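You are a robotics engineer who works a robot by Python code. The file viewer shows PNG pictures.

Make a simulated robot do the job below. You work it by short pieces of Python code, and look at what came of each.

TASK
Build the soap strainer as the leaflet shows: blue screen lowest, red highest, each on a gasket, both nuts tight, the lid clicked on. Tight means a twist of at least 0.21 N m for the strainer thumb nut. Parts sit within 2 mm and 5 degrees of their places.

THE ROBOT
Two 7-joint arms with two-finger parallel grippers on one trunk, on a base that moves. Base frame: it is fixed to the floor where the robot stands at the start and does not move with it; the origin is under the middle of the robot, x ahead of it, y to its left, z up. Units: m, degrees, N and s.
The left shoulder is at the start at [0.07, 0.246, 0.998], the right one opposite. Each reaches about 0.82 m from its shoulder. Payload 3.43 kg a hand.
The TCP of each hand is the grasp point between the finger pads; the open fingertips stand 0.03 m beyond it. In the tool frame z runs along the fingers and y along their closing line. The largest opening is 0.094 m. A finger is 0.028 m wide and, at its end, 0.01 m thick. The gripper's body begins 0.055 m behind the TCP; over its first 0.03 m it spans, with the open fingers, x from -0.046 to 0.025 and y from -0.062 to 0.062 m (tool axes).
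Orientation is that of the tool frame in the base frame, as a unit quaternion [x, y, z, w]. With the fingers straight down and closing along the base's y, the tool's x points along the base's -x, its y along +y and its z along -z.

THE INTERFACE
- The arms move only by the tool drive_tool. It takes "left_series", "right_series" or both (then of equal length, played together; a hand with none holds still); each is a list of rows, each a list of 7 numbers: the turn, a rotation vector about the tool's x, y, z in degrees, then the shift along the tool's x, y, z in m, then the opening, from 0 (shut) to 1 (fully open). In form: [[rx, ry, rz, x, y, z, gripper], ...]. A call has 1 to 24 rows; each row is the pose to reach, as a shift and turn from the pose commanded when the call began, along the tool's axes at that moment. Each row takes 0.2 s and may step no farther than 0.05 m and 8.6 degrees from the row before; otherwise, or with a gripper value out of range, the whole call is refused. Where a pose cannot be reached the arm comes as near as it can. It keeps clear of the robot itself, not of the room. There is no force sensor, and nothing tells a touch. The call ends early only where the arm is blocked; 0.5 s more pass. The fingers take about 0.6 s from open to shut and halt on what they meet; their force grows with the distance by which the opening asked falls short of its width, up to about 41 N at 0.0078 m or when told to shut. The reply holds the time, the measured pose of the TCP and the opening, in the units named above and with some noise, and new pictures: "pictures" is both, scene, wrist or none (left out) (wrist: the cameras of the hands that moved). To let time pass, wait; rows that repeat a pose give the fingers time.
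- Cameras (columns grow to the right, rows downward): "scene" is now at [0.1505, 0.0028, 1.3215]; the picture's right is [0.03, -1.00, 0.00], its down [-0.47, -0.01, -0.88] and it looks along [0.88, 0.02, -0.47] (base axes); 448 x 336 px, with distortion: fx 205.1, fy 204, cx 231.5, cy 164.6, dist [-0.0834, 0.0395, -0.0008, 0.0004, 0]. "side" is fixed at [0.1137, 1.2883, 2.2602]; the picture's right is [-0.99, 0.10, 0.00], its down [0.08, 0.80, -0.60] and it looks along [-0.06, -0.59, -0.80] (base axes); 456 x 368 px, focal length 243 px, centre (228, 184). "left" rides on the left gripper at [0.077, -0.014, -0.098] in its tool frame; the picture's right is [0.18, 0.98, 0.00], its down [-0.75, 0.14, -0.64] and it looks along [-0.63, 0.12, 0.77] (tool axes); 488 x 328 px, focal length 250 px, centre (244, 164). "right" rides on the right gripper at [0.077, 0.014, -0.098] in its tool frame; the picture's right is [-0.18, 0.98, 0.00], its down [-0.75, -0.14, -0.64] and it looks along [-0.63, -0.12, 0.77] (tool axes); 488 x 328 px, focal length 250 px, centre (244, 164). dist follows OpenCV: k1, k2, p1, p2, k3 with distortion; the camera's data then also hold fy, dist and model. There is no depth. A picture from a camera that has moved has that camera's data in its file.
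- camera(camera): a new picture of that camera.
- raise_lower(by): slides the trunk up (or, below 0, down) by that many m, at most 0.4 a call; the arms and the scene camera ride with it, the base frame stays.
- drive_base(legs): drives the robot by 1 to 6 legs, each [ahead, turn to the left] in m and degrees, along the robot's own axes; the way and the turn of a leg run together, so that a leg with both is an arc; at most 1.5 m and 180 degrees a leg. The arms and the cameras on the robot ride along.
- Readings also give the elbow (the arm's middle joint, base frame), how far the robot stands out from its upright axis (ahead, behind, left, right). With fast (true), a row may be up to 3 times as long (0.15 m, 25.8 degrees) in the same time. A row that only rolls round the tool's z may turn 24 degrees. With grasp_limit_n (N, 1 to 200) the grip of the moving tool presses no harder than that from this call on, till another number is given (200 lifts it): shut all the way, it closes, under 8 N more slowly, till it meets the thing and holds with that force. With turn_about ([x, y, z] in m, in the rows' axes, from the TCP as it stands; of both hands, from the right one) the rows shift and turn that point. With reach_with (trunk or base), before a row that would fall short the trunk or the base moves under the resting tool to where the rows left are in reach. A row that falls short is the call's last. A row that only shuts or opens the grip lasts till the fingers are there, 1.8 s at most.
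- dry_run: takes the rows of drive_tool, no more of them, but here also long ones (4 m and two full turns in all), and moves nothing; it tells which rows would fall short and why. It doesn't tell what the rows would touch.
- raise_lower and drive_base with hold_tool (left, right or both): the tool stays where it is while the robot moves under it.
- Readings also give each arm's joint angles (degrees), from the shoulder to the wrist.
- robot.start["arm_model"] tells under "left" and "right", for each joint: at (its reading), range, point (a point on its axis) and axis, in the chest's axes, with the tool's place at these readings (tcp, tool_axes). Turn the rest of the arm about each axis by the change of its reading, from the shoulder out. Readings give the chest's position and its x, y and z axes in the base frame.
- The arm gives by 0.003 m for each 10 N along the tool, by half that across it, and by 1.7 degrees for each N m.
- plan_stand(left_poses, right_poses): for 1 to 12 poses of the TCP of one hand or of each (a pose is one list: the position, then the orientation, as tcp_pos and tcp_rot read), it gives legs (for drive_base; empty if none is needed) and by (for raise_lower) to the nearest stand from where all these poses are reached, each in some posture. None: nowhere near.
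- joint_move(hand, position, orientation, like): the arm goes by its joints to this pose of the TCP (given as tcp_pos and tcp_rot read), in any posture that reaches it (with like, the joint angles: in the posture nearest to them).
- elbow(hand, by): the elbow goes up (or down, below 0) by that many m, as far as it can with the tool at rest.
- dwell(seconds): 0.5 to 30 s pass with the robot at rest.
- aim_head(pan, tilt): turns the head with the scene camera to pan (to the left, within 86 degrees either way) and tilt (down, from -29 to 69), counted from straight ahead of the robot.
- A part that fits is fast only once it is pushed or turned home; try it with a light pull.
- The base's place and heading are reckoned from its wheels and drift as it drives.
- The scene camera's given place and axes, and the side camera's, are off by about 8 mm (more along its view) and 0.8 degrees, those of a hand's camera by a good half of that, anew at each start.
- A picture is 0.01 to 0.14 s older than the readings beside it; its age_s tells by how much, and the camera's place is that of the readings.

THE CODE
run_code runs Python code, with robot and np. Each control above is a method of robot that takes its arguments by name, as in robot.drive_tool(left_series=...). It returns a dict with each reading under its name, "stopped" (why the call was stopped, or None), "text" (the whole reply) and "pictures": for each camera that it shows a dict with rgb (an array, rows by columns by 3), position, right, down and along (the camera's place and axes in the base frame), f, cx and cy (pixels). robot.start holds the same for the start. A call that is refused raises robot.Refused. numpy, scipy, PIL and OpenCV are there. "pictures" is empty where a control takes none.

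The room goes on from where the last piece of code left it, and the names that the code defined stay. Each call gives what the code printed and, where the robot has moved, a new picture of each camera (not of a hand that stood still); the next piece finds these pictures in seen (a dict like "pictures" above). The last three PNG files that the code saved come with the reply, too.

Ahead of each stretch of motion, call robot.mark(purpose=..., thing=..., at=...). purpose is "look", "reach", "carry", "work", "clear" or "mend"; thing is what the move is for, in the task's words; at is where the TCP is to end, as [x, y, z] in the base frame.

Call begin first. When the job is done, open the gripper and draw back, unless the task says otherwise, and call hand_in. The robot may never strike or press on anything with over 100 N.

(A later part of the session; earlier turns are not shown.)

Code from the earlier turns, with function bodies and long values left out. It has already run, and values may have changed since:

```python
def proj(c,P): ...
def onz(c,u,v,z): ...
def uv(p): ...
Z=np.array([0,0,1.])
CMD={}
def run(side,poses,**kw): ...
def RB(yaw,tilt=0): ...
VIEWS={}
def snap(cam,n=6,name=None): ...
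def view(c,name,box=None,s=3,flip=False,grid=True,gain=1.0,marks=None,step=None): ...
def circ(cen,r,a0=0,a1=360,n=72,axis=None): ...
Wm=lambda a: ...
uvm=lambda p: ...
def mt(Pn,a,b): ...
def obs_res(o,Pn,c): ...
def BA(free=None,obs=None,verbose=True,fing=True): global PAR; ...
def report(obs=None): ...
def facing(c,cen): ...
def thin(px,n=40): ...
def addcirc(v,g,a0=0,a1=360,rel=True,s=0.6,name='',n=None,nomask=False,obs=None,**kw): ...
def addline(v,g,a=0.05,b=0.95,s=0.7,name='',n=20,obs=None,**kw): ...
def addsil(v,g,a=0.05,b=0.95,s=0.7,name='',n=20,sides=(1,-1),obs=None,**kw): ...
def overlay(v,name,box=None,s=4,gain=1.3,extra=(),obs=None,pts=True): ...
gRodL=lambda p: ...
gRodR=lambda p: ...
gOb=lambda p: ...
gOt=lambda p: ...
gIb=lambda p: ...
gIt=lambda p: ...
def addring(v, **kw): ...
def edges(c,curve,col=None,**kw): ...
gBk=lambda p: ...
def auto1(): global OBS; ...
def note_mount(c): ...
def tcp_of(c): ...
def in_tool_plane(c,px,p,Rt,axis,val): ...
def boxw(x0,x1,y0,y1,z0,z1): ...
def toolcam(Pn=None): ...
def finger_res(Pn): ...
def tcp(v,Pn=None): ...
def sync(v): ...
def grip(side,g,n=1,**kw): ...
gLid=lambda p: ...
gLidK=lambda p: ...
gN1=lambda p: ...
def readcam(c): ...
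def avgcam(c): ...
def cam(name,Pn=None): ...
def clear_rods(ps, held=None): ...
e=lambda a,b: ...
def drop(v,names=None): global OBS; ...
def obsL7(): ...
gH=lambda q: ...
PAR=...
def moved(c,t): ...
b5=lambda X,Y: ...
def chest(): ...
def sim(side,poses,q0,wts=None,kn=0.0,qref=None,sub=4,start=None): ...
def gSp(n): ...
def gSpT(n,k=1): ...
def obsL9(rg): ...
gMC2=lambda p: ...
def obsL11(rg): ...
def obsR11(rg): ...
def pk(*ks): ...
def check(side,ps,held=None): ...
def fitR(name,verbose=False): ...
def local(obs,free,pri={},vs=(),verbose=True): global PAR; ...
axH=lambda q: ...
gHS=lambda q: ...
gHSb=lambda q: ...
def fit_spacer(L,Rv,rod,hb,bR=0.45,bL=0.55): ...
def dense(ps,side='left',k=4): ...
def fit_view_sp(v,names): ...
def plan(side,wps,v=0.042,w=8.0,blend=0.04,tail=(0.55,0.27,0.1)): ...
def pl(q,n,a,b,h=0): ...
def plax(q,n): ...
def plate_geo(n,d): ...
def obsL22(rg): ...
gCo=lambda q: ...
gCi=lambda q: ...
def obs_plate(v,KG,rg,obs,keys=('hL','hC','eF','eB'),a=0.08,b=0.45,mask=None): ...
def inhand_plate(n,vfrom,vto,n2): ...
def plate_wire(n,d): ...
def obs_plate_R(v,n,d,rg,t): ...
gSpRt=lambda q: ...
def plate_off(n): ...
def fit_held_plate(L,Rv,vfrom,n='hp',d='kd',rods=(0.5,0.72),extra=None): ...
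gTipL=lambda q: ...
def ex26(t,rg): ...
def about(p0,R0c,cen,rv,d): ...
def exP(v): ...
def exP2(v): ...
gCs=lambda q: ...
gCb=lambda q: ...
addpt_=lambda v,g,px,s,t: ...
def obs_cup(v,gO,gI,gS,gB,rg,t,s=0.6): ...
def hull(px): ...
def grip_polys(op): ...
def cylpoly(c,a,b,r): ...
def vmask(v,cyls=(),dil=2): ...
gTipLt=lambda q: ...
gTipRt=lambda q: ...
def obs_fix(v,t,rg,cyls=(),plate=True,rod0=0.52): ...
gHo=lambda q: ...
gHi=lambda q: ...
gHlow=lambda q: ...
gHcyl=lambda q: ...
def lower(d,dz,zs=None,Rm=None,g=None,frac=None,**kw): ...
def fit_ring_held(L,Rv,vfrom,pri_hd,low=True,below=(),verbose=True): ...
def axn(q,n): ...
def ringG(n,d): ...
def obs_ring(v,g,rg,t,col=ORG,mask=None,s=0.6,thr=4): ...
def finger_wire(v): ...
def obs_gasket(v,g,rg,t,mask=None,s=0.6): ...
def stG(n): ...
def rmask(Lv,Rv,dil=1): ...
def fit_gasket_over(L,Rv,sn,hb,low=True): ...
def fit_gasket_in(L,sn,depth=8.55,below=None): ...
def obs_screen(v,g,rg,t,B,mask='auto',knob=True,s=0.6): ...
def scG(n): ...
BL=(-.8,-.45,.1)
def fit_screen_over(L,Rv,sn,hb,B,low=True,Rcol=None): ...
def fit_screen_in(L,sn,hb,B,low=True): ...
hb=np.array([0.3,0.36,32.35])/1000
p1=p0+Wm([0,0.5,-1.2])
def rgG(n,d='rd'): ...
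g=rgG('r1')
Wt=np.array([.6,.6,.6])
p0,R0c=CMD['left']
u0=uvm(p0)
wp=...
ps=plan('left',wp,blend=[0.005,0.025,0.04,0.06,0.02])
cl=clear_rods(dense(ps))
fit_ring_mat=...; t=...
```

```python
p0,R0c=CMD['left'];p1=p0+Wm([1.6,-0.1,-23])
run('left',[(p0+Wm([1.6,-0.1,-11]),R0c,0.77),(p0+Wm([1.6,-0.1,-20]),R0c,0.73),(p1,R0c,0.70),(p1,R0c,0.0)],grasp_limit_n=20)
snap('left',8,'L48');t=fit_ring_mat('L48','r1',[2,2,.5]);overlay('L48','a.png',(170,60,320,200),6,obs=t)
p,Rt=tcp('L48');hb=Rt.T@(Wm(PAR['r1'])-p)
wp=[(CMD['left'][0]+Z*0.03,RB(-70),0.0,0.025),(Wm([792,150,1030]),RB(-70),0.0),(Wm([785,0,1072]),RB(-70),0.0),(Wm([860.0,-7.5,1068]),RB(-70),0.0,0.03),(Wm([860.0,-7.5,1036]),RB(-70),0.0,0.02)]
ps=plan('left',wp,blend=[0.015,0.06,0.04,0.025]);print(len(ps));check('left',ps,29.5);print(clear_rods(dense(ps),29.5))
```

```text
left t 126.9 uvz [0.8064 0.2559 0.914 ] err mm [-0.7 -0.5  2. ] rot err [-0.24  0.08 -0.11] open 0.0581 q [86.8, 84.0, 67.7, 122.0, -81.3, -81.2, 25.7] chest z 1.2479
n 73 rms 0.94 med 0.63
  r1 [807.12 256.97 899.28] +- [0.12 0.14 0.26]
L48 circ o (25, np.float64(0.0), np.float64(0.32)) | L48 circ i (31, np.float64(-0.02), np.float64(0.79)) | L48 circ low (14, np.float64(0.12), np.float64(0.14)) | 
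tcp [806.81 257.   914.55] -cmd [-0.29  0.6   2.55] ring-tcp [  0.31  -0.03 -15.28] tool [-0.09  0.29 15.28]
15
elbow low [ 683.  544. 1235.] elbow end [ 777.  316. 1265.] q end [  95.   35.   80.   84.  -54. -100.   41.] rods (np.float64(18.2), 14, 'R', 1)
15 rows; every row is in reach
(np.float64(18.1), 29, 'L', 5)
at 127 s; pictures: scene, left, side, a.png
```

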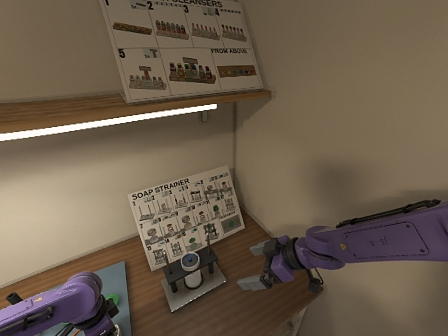

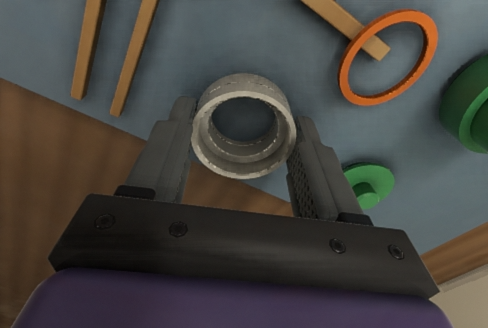

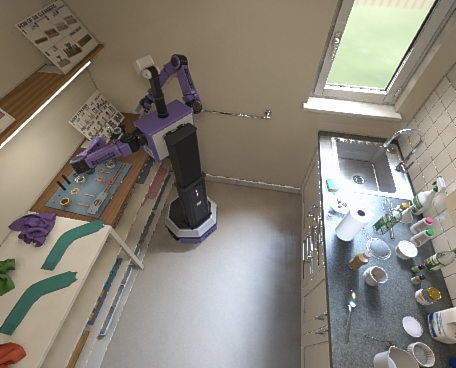

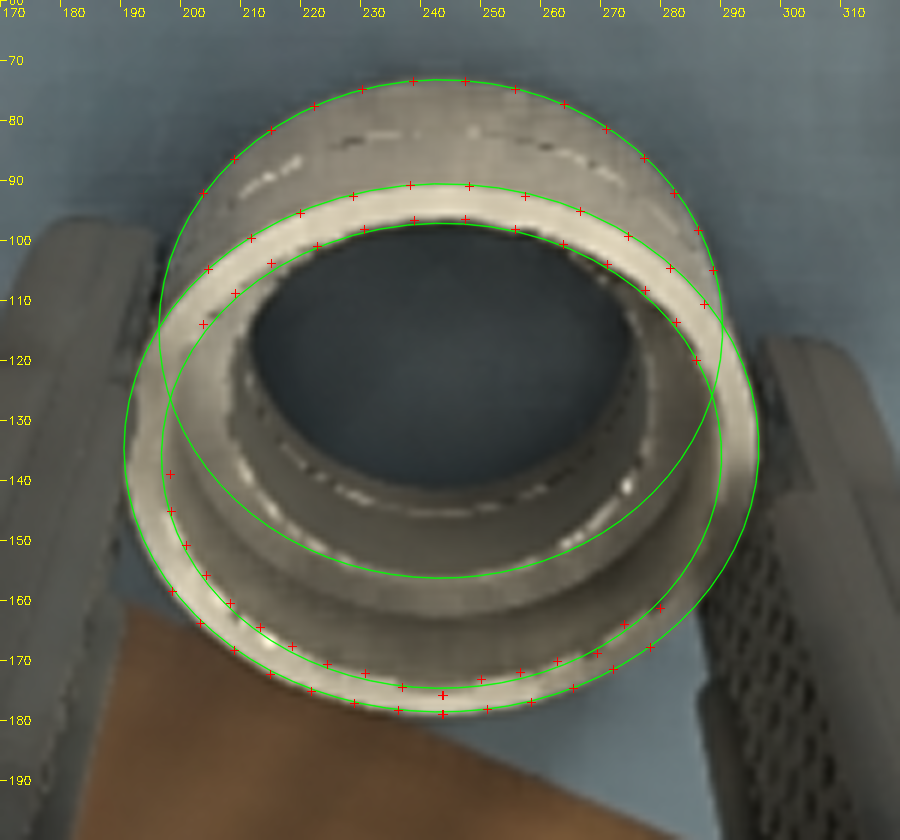

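```python
robot.mark(purpose='carry',thing='first white ring onto the blue screen',at=list(ps[-1][0]+Wm([0,0,-9])))
run('left',ps);snap('left',8,'L49');snap('right',8,'R49');fitR('R49')
PAR['rd']=np.array([29.47,26.35,23.0,11.55,20.5])
def fit_ring_over(L,Rv,sn,hb,low=True,rim=True,n='hr_'):
    SG=stG(sn);p,Rt=tcp(L);PAR[n]=np.r_[uvm(p+Rt@hb),0,0];h0=PAR[n].copy();s0=PAR[sn].copy();g=rgG(n)
    for rg in(3,2,1.6):
        t=[];obs_fix(L,t,max(rg,2),[(Wm(PAR[sn])-Z*(PAR[sn][2]-971)/1000,Wm(PAR[n][:3]),.0305)]);m=vmask(L,dil=1)
        if low: addcirc(L,SG['low'],-65,65,rng=rg,mask=m,obs=t,name='Slow',col=-Wt)
        if rim: addcirc(L,SG['i'],-40,40,rng=rg,mask=m,obs=t,name='Si',col=Wt)
        addcirc(L,g['i'],-65,65,rng=rg,mask=m,obs=t,name='i',col=Wt);addcirc(L,g['o'],130,230,rng=rg,mask=m,obs=t,name='o',col=-Wt)
        addcirc(L,g['low'],-45,45,rng=rg,mask=m,obs=t,name='low',col=-Wt)
        addsil(Rv,SG['cyl'],0.1,0.8,rng=min(rg,2),obs=t,name='Scyl',n=8,thr=2)
        addsil(Rv,g['cyl'],0.1,0.8,rng=min(rg,2),obs=t,name='cyl',n=8,thr=2,mask=rmask(L,Rv))
        local(t,[n,sn],{n:(h0,[2,2,1,8,8]),sn:(s0,[.3,.3,.3])},vs=[L],verbose=rg<1.8)
    report(t);p,Rt=tcp(L)
    print('\nring top - rim',(PAR[n][:3]-PAR[sn]).round(2),'in hand',(Rt.T@(Wm(PAR[n][:3])-p)*1000).round(2),'err',uvm(p-CMD['left'][0]).round(2));return t
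t=fit_ring_over('L49','R49','st0',hb)
overlay('L49','a.png',(175,40,315,190),6.5,obs=t);overlay('R49','b.png',(205,60,285,135),12,obs=t,pts=False)
```

```text
left t 130.3 uvz [ 0.8599 -0.0086  1.0402] err mm [-0.1 -1.1  4.2] rot err [-0.24  0.08  0.05] open 0.058 q [94.7, 34.6, 80.9, 84.2, -54.3, -101.0, 42.0] chest z 1.2459
n 181 rms 0.59 med 0.23
  st0 [860.51  -8.08 990.15] +- [0.17 0.14 0.29]
  hr_ [ 861.04   -7.63 1025.92    0.33    3.57] +- [0.18 0.16 0.37 6.03 5.45]
  dL49 [ 0.28  0.22  1.04  0.01 -0.02  0.07] +- [0.22 0.18 0.23 0.05 0.07 0.09]
L49 circ tipL (15, np.float64(0.02), np.float64(0.26)) | L49 sil rodL (12, np.float64(-0.02), np.float64(0.22)) | L49 sil rodL (10, np.float64(-0.33), np.float64(0.48)) | L49 sil rodR (8, np.float64(-0.01), np.float64(0.1)) | L49 sil rodR (5, np.float64(-0.25), np.float64(0.31)) | L49 line eF (8, np.float64(0.42), np.float64(0.7)) | L49 line eB (11, np.float64(0.04), np.float64(0.11)) | L49 line eR (12, np.float64(0.08), np.float64(0.1)) | L49 circ Slow (16, np.float64(0.21), np.float64(0.18)) | L49 circ Si (10, np.float64(-0.33), np.float64(0.42)) | L49 circ i (16, np.float64(0.09), np.float64(0.51)) | L49 circ o (11, np.float64(-0.06), np.float64(0.41)) | L49 circ low (11, np.float64(0.0), np.float64(0.22)) | R49 sil Scyl (7, np.float64(0.13), np.float64(0.49)) | R49 sil Scyl (8, np.float64(-0.3), np.float64(0.1)) | R49 sil cyl (7, np.float64(0.09), np.float64(0.26)) | 
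ring top - rim [ 0.52  0.45 35.78] in hand [ 0.22  0.29 14.67] err [ 0.81 -0.39  4.59]
at 130 s; pictures: scene, left, side, a.png, b.png
```

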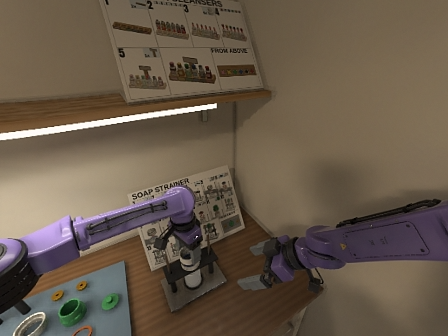

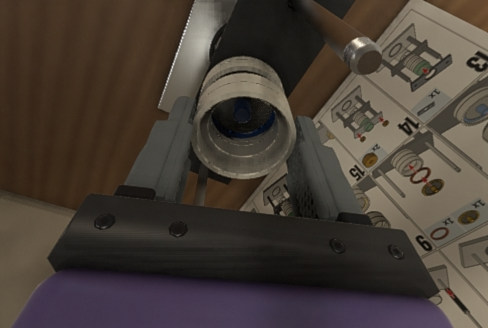

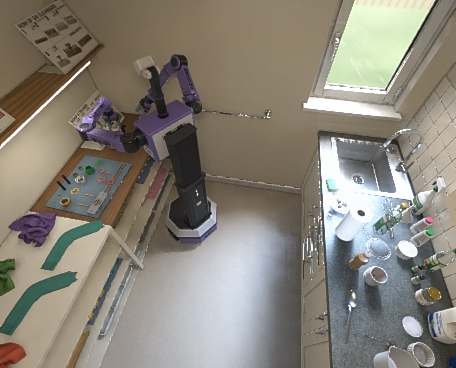

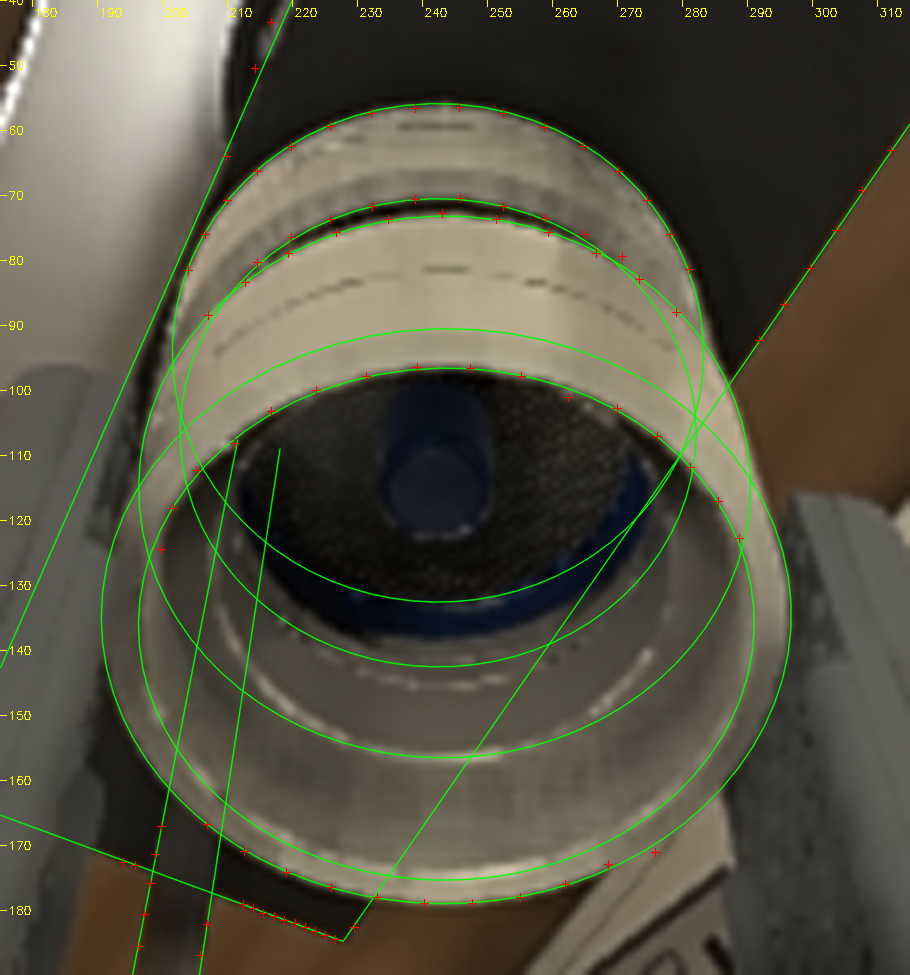

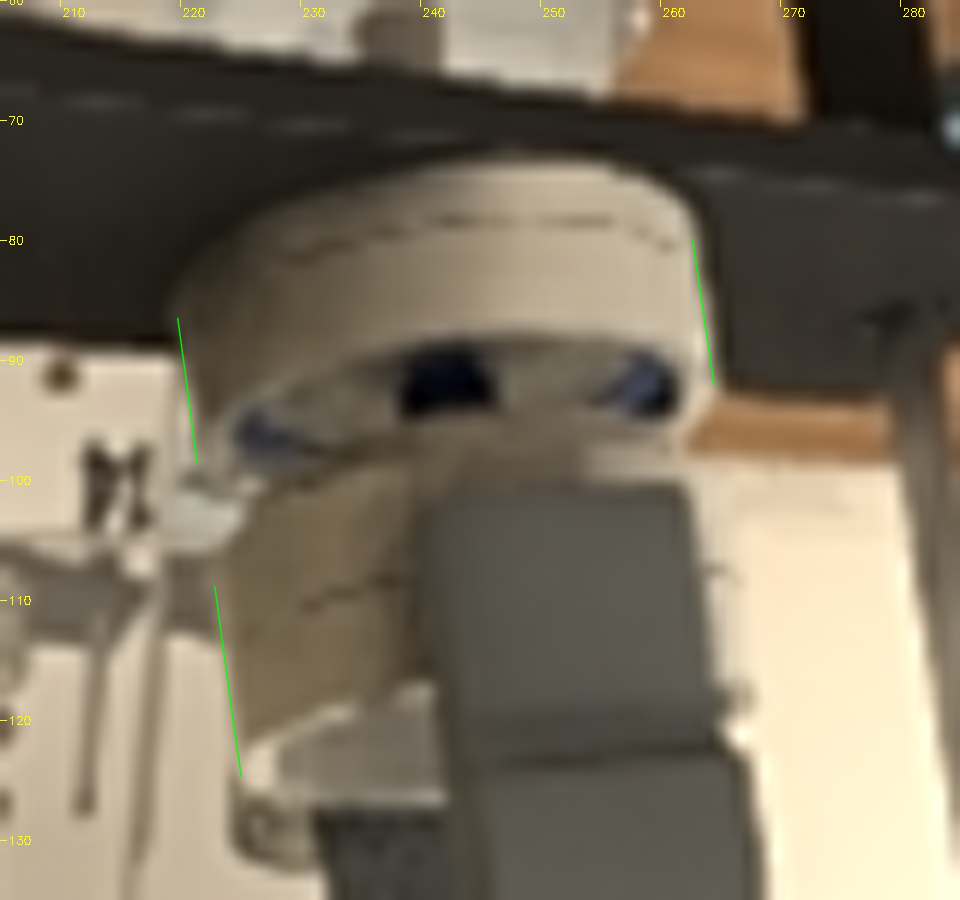

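```python
hb=np.array([0.2,0.3,14.9])/1000
lower([-0.4,-0.2],10.2,[2.5,5.5,8.5])
snap('left',8,'L50');snap('right',8,'R50');fitR('R50')
def fit_ring_on(L,Rv,sn,hb,low=True,n='hr_',useR=True):
    SG=stG(sn);p,Rt=tcp(L);PAR[n]=np.r_[uvm(p+Rt@hb),0,0];h0=PAR[n].copy();s0=PAR[sn].copy();g=rgG(n);S0=stG('st0')
    for rg in(3,2,1.6):
        t=[];obs_fix(L,t,max(rg,2),[(Wm(PAR[sn])-Z*(PAR[sn][2]-971)/1000,Wm(PAR[n][:3]),.0305)]);m=vmask(L,dil=1)
        if low: addcirc(L,S0['low'],-65,65,rng=rg,mask=m,obs=t,name='Slow',col=-Wt)
        addcirc(L,g['i'],-65,65,rng=rg,mask=m,obs=t,name='i',col=Wt);addcirc(L,g['o'],130,230,rng=rg,mask=m,obs=t,name='o',col=-Wt)
        addcirc(L,g['b'],120,240,rng=rg,mask=m,obs=t,name='b',mode='ridge',thr=2,s=1.2)
        addsil(Rv,SG['cyl'],0.1,0.8,rng=min(rg,2),obs=t,name='Scyl',n=8,thr=2)
        addsil(Rv,g['cyl'],0.1,0.8,rng=min(rg,2),obs=t,name='cyl',n=8,thr=2,mask=rmask(L,Rv))
        addcirc(Rv,g['o'],15,85,rng=min(rg,2),obs=t,name='Ro',n=8,thr=4,mask=rmask(L,Rv),col=-Wt) if useR else None
        local(t,[n,sn],{n:(h0,[2,2,1,8,8]),sn:(s0,[.3,.3,.3])},vs=[L],verbose=rg<1.8)
    report(t);p,Rt=tcp(L)
    print('\nring top - rim',(PAR[n][:3]-PAR[sn]).round(2),'in hand',(Rt.T@(Wm(PAR[n][:3])-p)*1000).round(2),'err',uvm(p-CMD['left'][0]).round(2));return t
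t=fit_ring_on('L50','R50','st0',hb)
overlay('L50','a.png',(175,40,315,190),6.5,obs=t);overlay('R50','b.png',(205,60,285,135),12,obs=t,pts=False)
```

```text
left t 131.6 uvz [ 0.8585 -0.0076  1.0292] err mm [-1.1  0.1  3.4] rot err [-0.41  0.07 -0.11] open 0.058 q [91.5, 34.8, 82.8, 84.4, -57.1, -100.7, 42.2] chest z 1.2516
n 185 rms 0.5 med 0.27
  st0 [860.3   -7.87 990.22] +- [0.16 0.15 0.29]
  hr_ [ 859.91   -7.41 1014.24   -2.48    4.74] +- [0.19 0.18 0.32 6.05 6.54]
  dL50 [ 0.77  0.78  0.81  0.06 -0.05  0.09] +- [0.23 0.16 0.21 0.05 0.08 0.09]
L50 circ tipL (15, np.float64(0.06), np.float64(0.23)) | L50 sil rodL (13, np.float64(0.17), np.float64(0.2)) | L50 sil rodL (14, np.float64(-0.34), np.float64(0.38)) | L50 sil rodR (6, np.float64(-0.16), np.float64(0.25)) | L50 sil rodR (5, np.float64(-0.16), np.float64(0.15)) | L50 line eF (7, np.float64(0.01), np.float64(0.64)) | L50 line eB (13, np.float64(0.03), np.float64(0.13)) | L50 line eR (13, np.float64(0.08), np.float64(0.08)) | L50 circ Slow (16, np.float64(0.04), np.float64(0.09)) | L50 circ i (16, np.float64(0.03), np.float64(0.55)) | L50 circ o (12, np.float64(-0.01), np.float64(0.28)) | L50 circ b (15, np.float64(-0.2), np.float64(0.14)) | R50 sil Scyl (6, np.float64(-0.21), np.float64(0.22)) | R50 sil Scyl (8, np.float64(-0.31), np.float64(0.1)) | R50 sil cyl (7, np.float64(0.02), np.float64(0.45)) | R50 circ Ro (5, np.float64(-0.2), np.float64(0.09)) | 
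ring top - rim [-0.39  0.45 24.02] in hand [ 0.01  0.28 15.01] err [0.04 0.23 3.45]
at 132 s; pictures: scene, left, side, a.png, b.png
```

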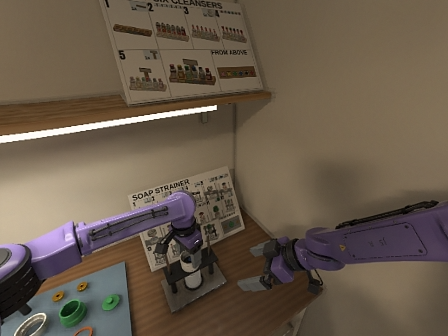

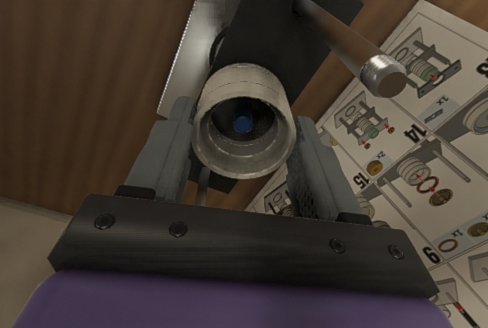

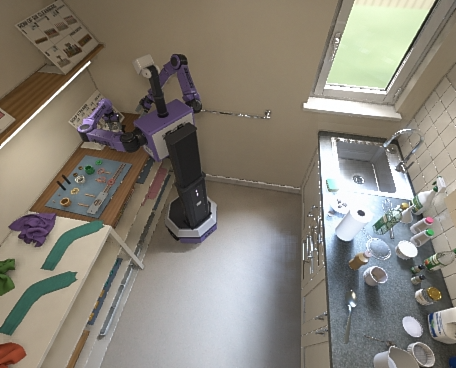

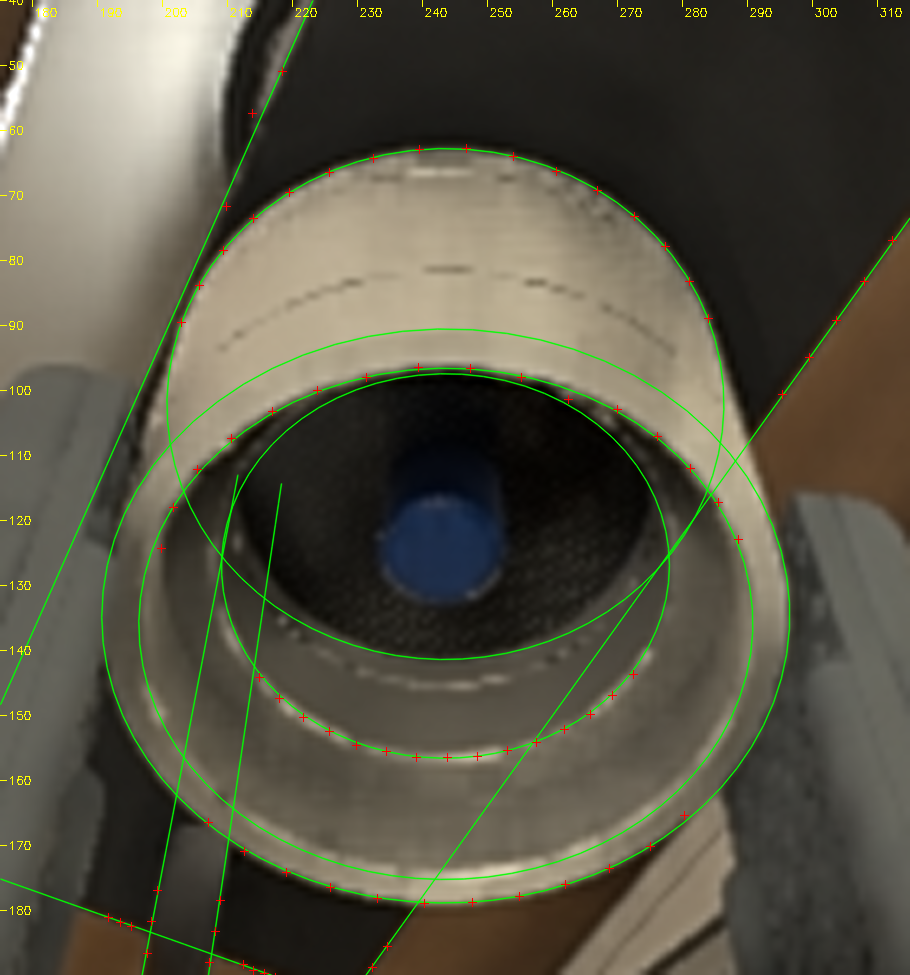

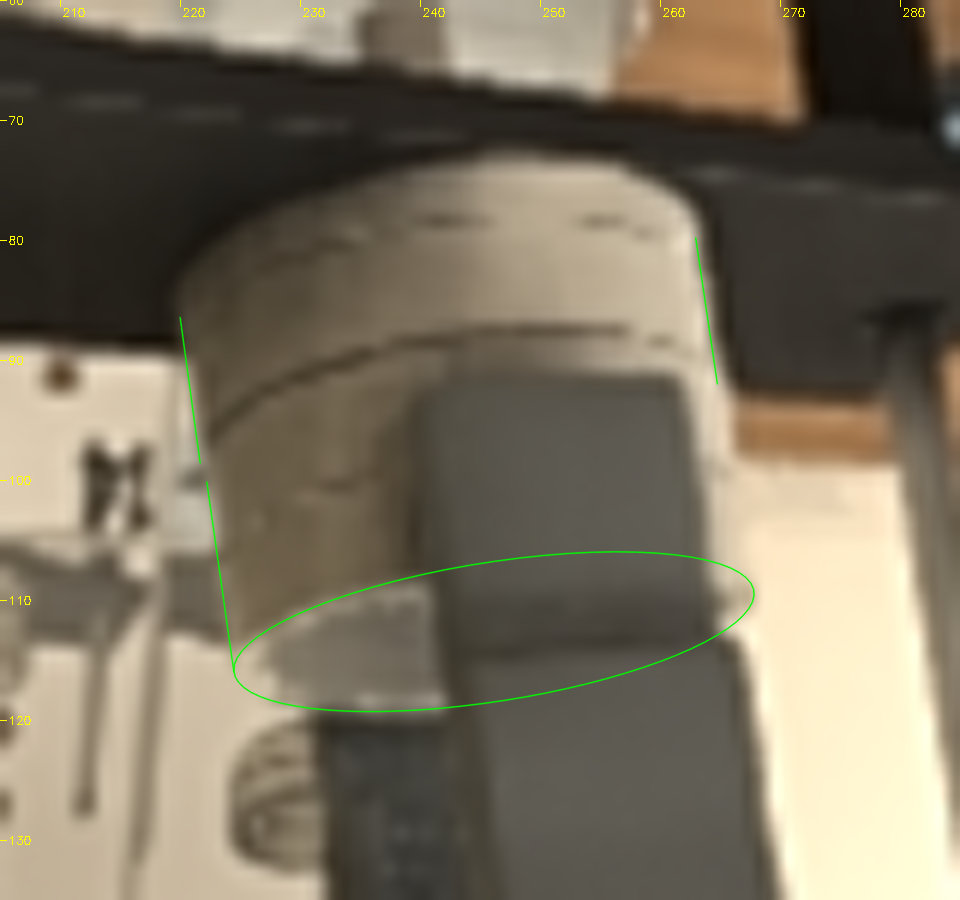

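```python
p0,R0c=CMD['left'];p1=p0+Wm([0.2,-0.2,-0.9])
run('left',[(p1,R0c,0.0),(p1,R0c,0.74)])
snap('left',8,'L51');snap('right',8,'R51');fitR('R51')
t=fit_ring_on('L51','R51','st0',hb)
PAR['st1']=PAR['hr_'][:3].copy()
overlay('R51','a.png',(205,60,285,135),12,obs=t,pts=False)
view(VIEWS['L42'],'b.png',(280,10,488,230),4.5,gain=1.3);view(VIEWS['L48'],'c.png',(280,0,488,220),4.5,gain=1.3)
```

```text
left t 132.3 uvz [ 0.8602 -0.0085  1.0274] err mm [ 0.4 -0.6  2.5] rot err [-0.16 -0.   -0.11] open 0.0692 q [91.4, 34.8, 82.7, 84.2, -57.1, -100.5, 42.0] chest z 1.2516
n 192 rms 0.54 med 0.25
  st0 [860.29  -7.88 990.34] +- [0.15 0.14 0.31]
  hr_ [ 860.17   -7.71 1014.23    0.64    3.19] +- [0.18 0.17 0.29 5.7  5.99]
  dL51 [-0.25 -0.31  0.36 -0.01 -0.1   0.05] +- [0.24 0.15 0.2  0.05 0.08 0.08]
L51 circ tipL (16, np.float64(-0.02), np.float64(0.44)) | L51 sil rodL (10, np.float64(0.16), np.float64(0.23)) | L51 sil rodL (13, np.float64(-0.37), np.float64(0.05)) | L51 sil rodR (5, np.float64(-0.18), np.float64(0.13)) | L51 sil rodR (5, np.float64(-0.22), np.float64(0.22)) | L51 line eF (9, np.float64(0.31), np.float64(1.02)) | L51 line eB (13, np.float64(0.06), np.float64(0.09)) | L51 line eR (19, np.float64(-0.04), np.float64(0.1)) | L51 circ Slow (16, np.float64(0.08), np.float64(0.08)) | L51 circ i (16, np.float64(-0.01), np.float64(0.36)) | L51 circ o (12, np.float64(0.01), np.float64(0.2)) | L51 circ b (15, np.float64(-0.4), np.float64(0.47)) | R51 sil Scyl (7, np.float64(0.05), np.float64(0.61)) | R51 sil Scyl (8, np.float64(-0.35), np.float64(0.11)) | R51 sil cyl (7, np.float64(-0.09), np.float64(0.4)) | R51 circ Ro (7, np.float64(0.06), np.float64(0.44)) | 
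ring top - rim [-0.12  0.17 23.9 ] in hand [ 0.01  0.13 13.8 ] err [0.26 0.18 3.14]
at 132 s; pictures: scene, left, side, a.png, b.png, c.png
```

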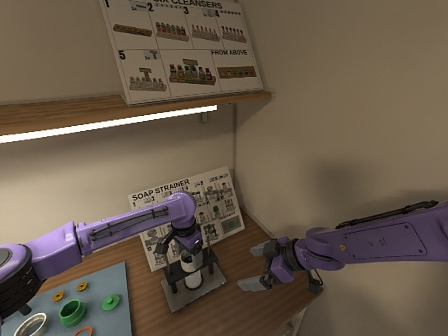

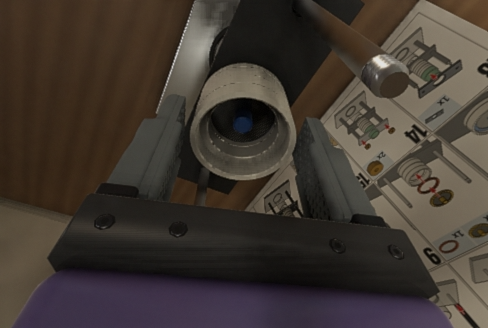

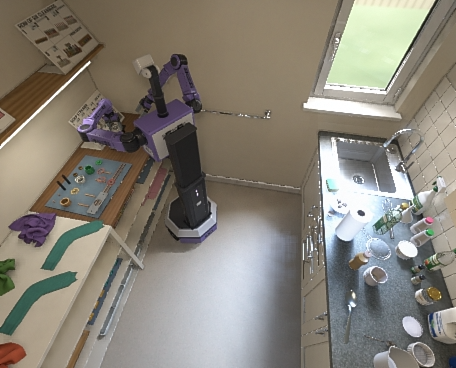

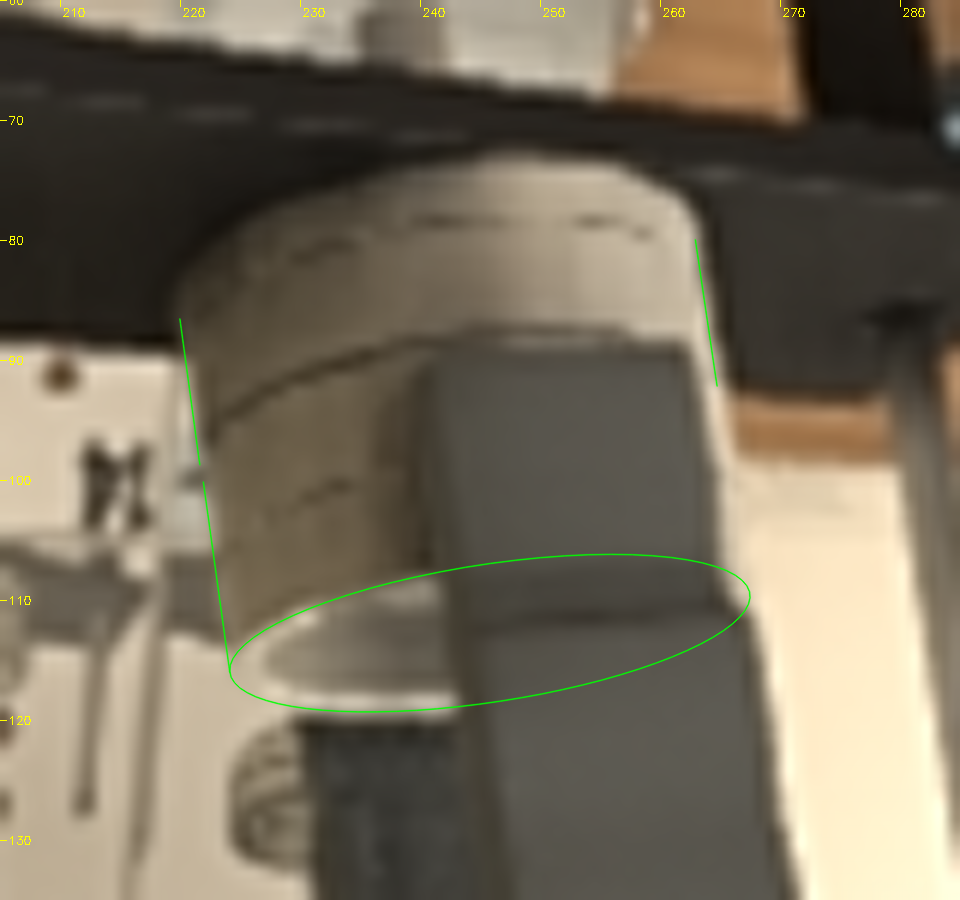

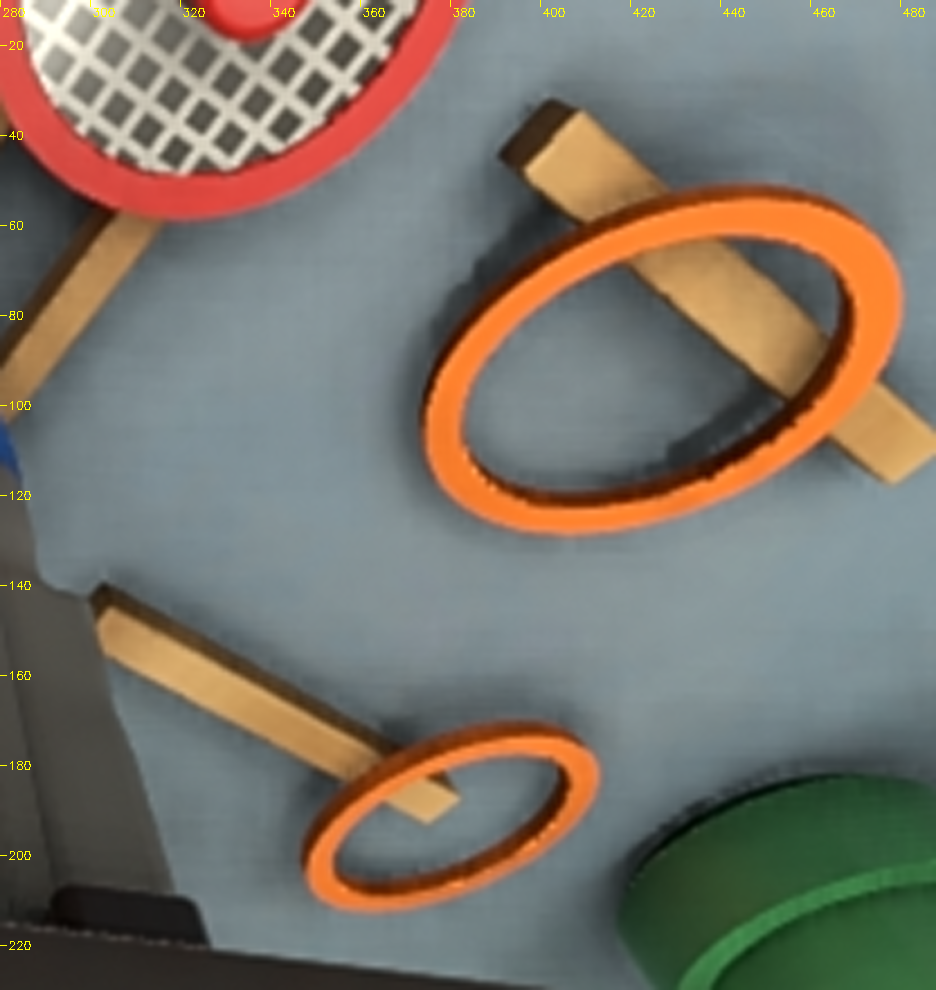

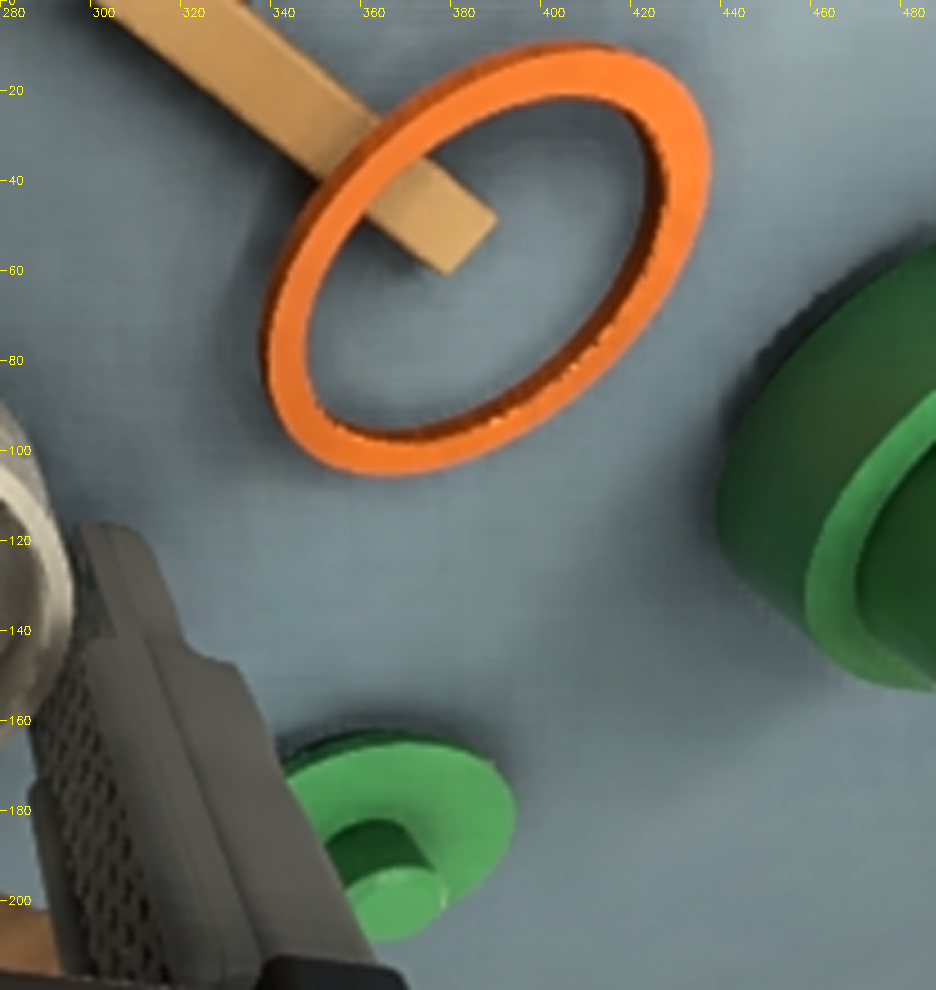

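```python
PAR['g2']=np.array([808,398,880.,0,-200]);PAR['g3']=np.array([857,325,880.,200,0])
def fit_gk(n,views,rgs=(8,4,2),vs=None):
    g=ringG(n,'gd');x0=PAR[n].copy();col=np.array([.9,.1,-.35])
    for rg in rgs:
        t=[]
        for v in views:
            m=vmask(v)
            addcirc(v,g['ob'],-60,60,rng=rg,mask=m,obs=t,name='ob',col=(-.6,.3,.5));addcirc(v,g['ot'],105,255,rng=rg,mask=m,obs=t,name='ot',col=-col)
            addcirc(v,g['it'],-75,75,rng=rg,mask=m,obs=t,name='it',col=col);addcirc(v,g['ib'],120,240,rng=rg,mask=m,obs=t,name='ib',col=(0,-.7,-.7))
        local(t,[n],{n:(x0,[8,8,4,200,200])},vs=views if vs is None else vs,verbose=rg==rgs[-1])
    report(t);return t
for n,views in(('g2',['L41','L42']),('g3',['L41','L42','L47','L48'])):
    print(n,[ (v,proj(cam(v),Wm(PAR[n][:3]))[0].round(0)) for v in views])
print(uvm(onz(cam('L42'),426,90,.880)),uvm(onz(cam('L42'),380,192,.880)),uvm(onz(cam('L48'),386,59,.880)))
```

```text
g2 [('L41', array([412.,  80.])), ('L42', array([425.,  94.]))]
g3 [('L41', array([373., 180.])), ('L42', array([380., 196.])), ('L47', array([375.,  55.])), ('L48', array([388.,  69.]))]
[806.1109 399.715  880.    ] [852.6719 328.2057 880.    ] [852.0112 327.9212 880.    ]
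at 132 s; pictures: none, as the robot has not moved
```

```python
PAR['g2']=np.array([806,399.5,879.,0,-200]);PAR['g3']=np.array([852.3,328,879.,200,0])
t2=fit_gk('g2',['L41','L42']);overlay('L42','a.png',(365,30,488,140),8,obs=t2)
t3=fit_gk('g3',['L41','L42','L47','L48']);overlay('L48','b.png',(325,0,450,115),8,obs=t3)
for n in('g2','g3'):
    a=uv(axn(PAR,n));print(n,PAR[n].round(1),'tilt',np.degrees(np.arccos(a[2])).round(1),'toward',np.degrees(np.arctan2(a[1],a[0])).round(1),'lowest',(PAR[n][2]-3*a[2]-25*np.hypot(a[0],a[1])).round(1))
overlay('R51','c.png',(345,20,440,75),12,obs=[],extra=[circ(Wm(PAR[n][:3]),.025,axis=axn(PAR,n)) for n in('g2','g3')])
```

```text
n 146 rms 0.84 med 0.51
  g2 [ 804.84  396.51  884.01    1.58 -241.98] +- [0.55 0.46 0.6  6.38 5.91]
  dL41 [-0.13 -0.14 -0.14  0.    0.   -0.  ] +- [0.46 0.45 0.48 0.09 0.09 0.09]
  dL42 [ 0.14  0.09  0.19  0.   -0.   -0.  ] +- [0.46 0.45 0.48 0.09 0.09 0.09]
L41 circ ob (15, np.float64(0.61), np.float64(0.73)) | L41 circ ot (18, np.float64(-0.24), np.float64(0.11)) | L41 circ it (18, np.float64(-0.23), np.float64(0.21)) | L41 circ ib (15, np.float64(0.41), np.float64(0.17)) | L42 circ ob (12, np.float64(0.49), np.float64(0.66)) | L42 circ ot (18, np.float64(-0.38), np.float64(0.17)) | L42 circ it (18, np.float64(-0.21), np.float64(0.24)) | L42 circ ib (15, np.float64(0.43), np.float64(0.25)) | n 293 rms 0.64 med 0.5
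  g3 [853.73 326.43 881.26 175.1  -20.93] +- [0.47 0.39 0.5  4.1  3.7 ]
  dL41 [ 0.13  0.26  0.15 -0.02 -0.    0.  ] +- [0.42 0.44 0.51 0.08 0.08 0.09]
  dL42 [ 0.2   0.34  0.4  -0.   -0.01  0.  ] +- [0.44 0.46 0.62 0.08 0.08 0.09]
  dL47 [-0.17 -1.28 -0.12  0.03 -0.   -0.02] +- [0.39 0.55 0.45 0.1  0.08 0.09]
  dL48 [-0.16 -0.05 -0.41 -0.01  0.02  0.  ] +- [0.38 0.41 0.51 0.09 0.09 0.09]
L41 circ ob (15, np.float64(-0.03), np.float64(0.35)) | L41 circ ot (18, np.float64(-0.41), np.float64(0.09)) | L41 circ it (18, np.float64(-0.02), np.float64(0.14)) | L41 circ ib (15, np.float64(0.46), np.float64(0.11)) | L42 circ ob (15, np.float64(-0.22), np.float64(0.35)) | L42 circ ot (18, np.float64(-0.47), np.float64(0.09)) | L42 circ it (18, np.float64(0.06), np.float64(0.18)) | L42 circ ib (15, np.float64(0.43), np.float64(0.2)) | L47 circ ob (15, np.float64(0.25), np.float64(0.14)) | L47 circ ot (18, np.float64(-0.33), np.float64(0.07)) | L47 circ it (18, np.float64(-0.19), np.float64(0.19)) | L47 circ ib (15, np.float64(0.47), np.float64(0.09)) | L48 circ ob (15, np.float64(0.21), np.float64(0.37)) | L48 circ ot (18, np.float64(-0.33), np.float64(0.09)) | L48 circ it (18, np.float64(-0.08), np.float64(0.19)) | L48 circ ib (15, np.float64(0.68), np.float64(0.13)) | g2 [ 804.8  396.5  884.     1.6 -242. ] tilt 13.6 toward -89.6 lowest 875.2
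g3 [853.7 326.4 881.3 175.1 -20.9] tilt 10.0 toward -6.8 lowest 874.0
at 132 s; pictures: a.png, b.png, c.png
```

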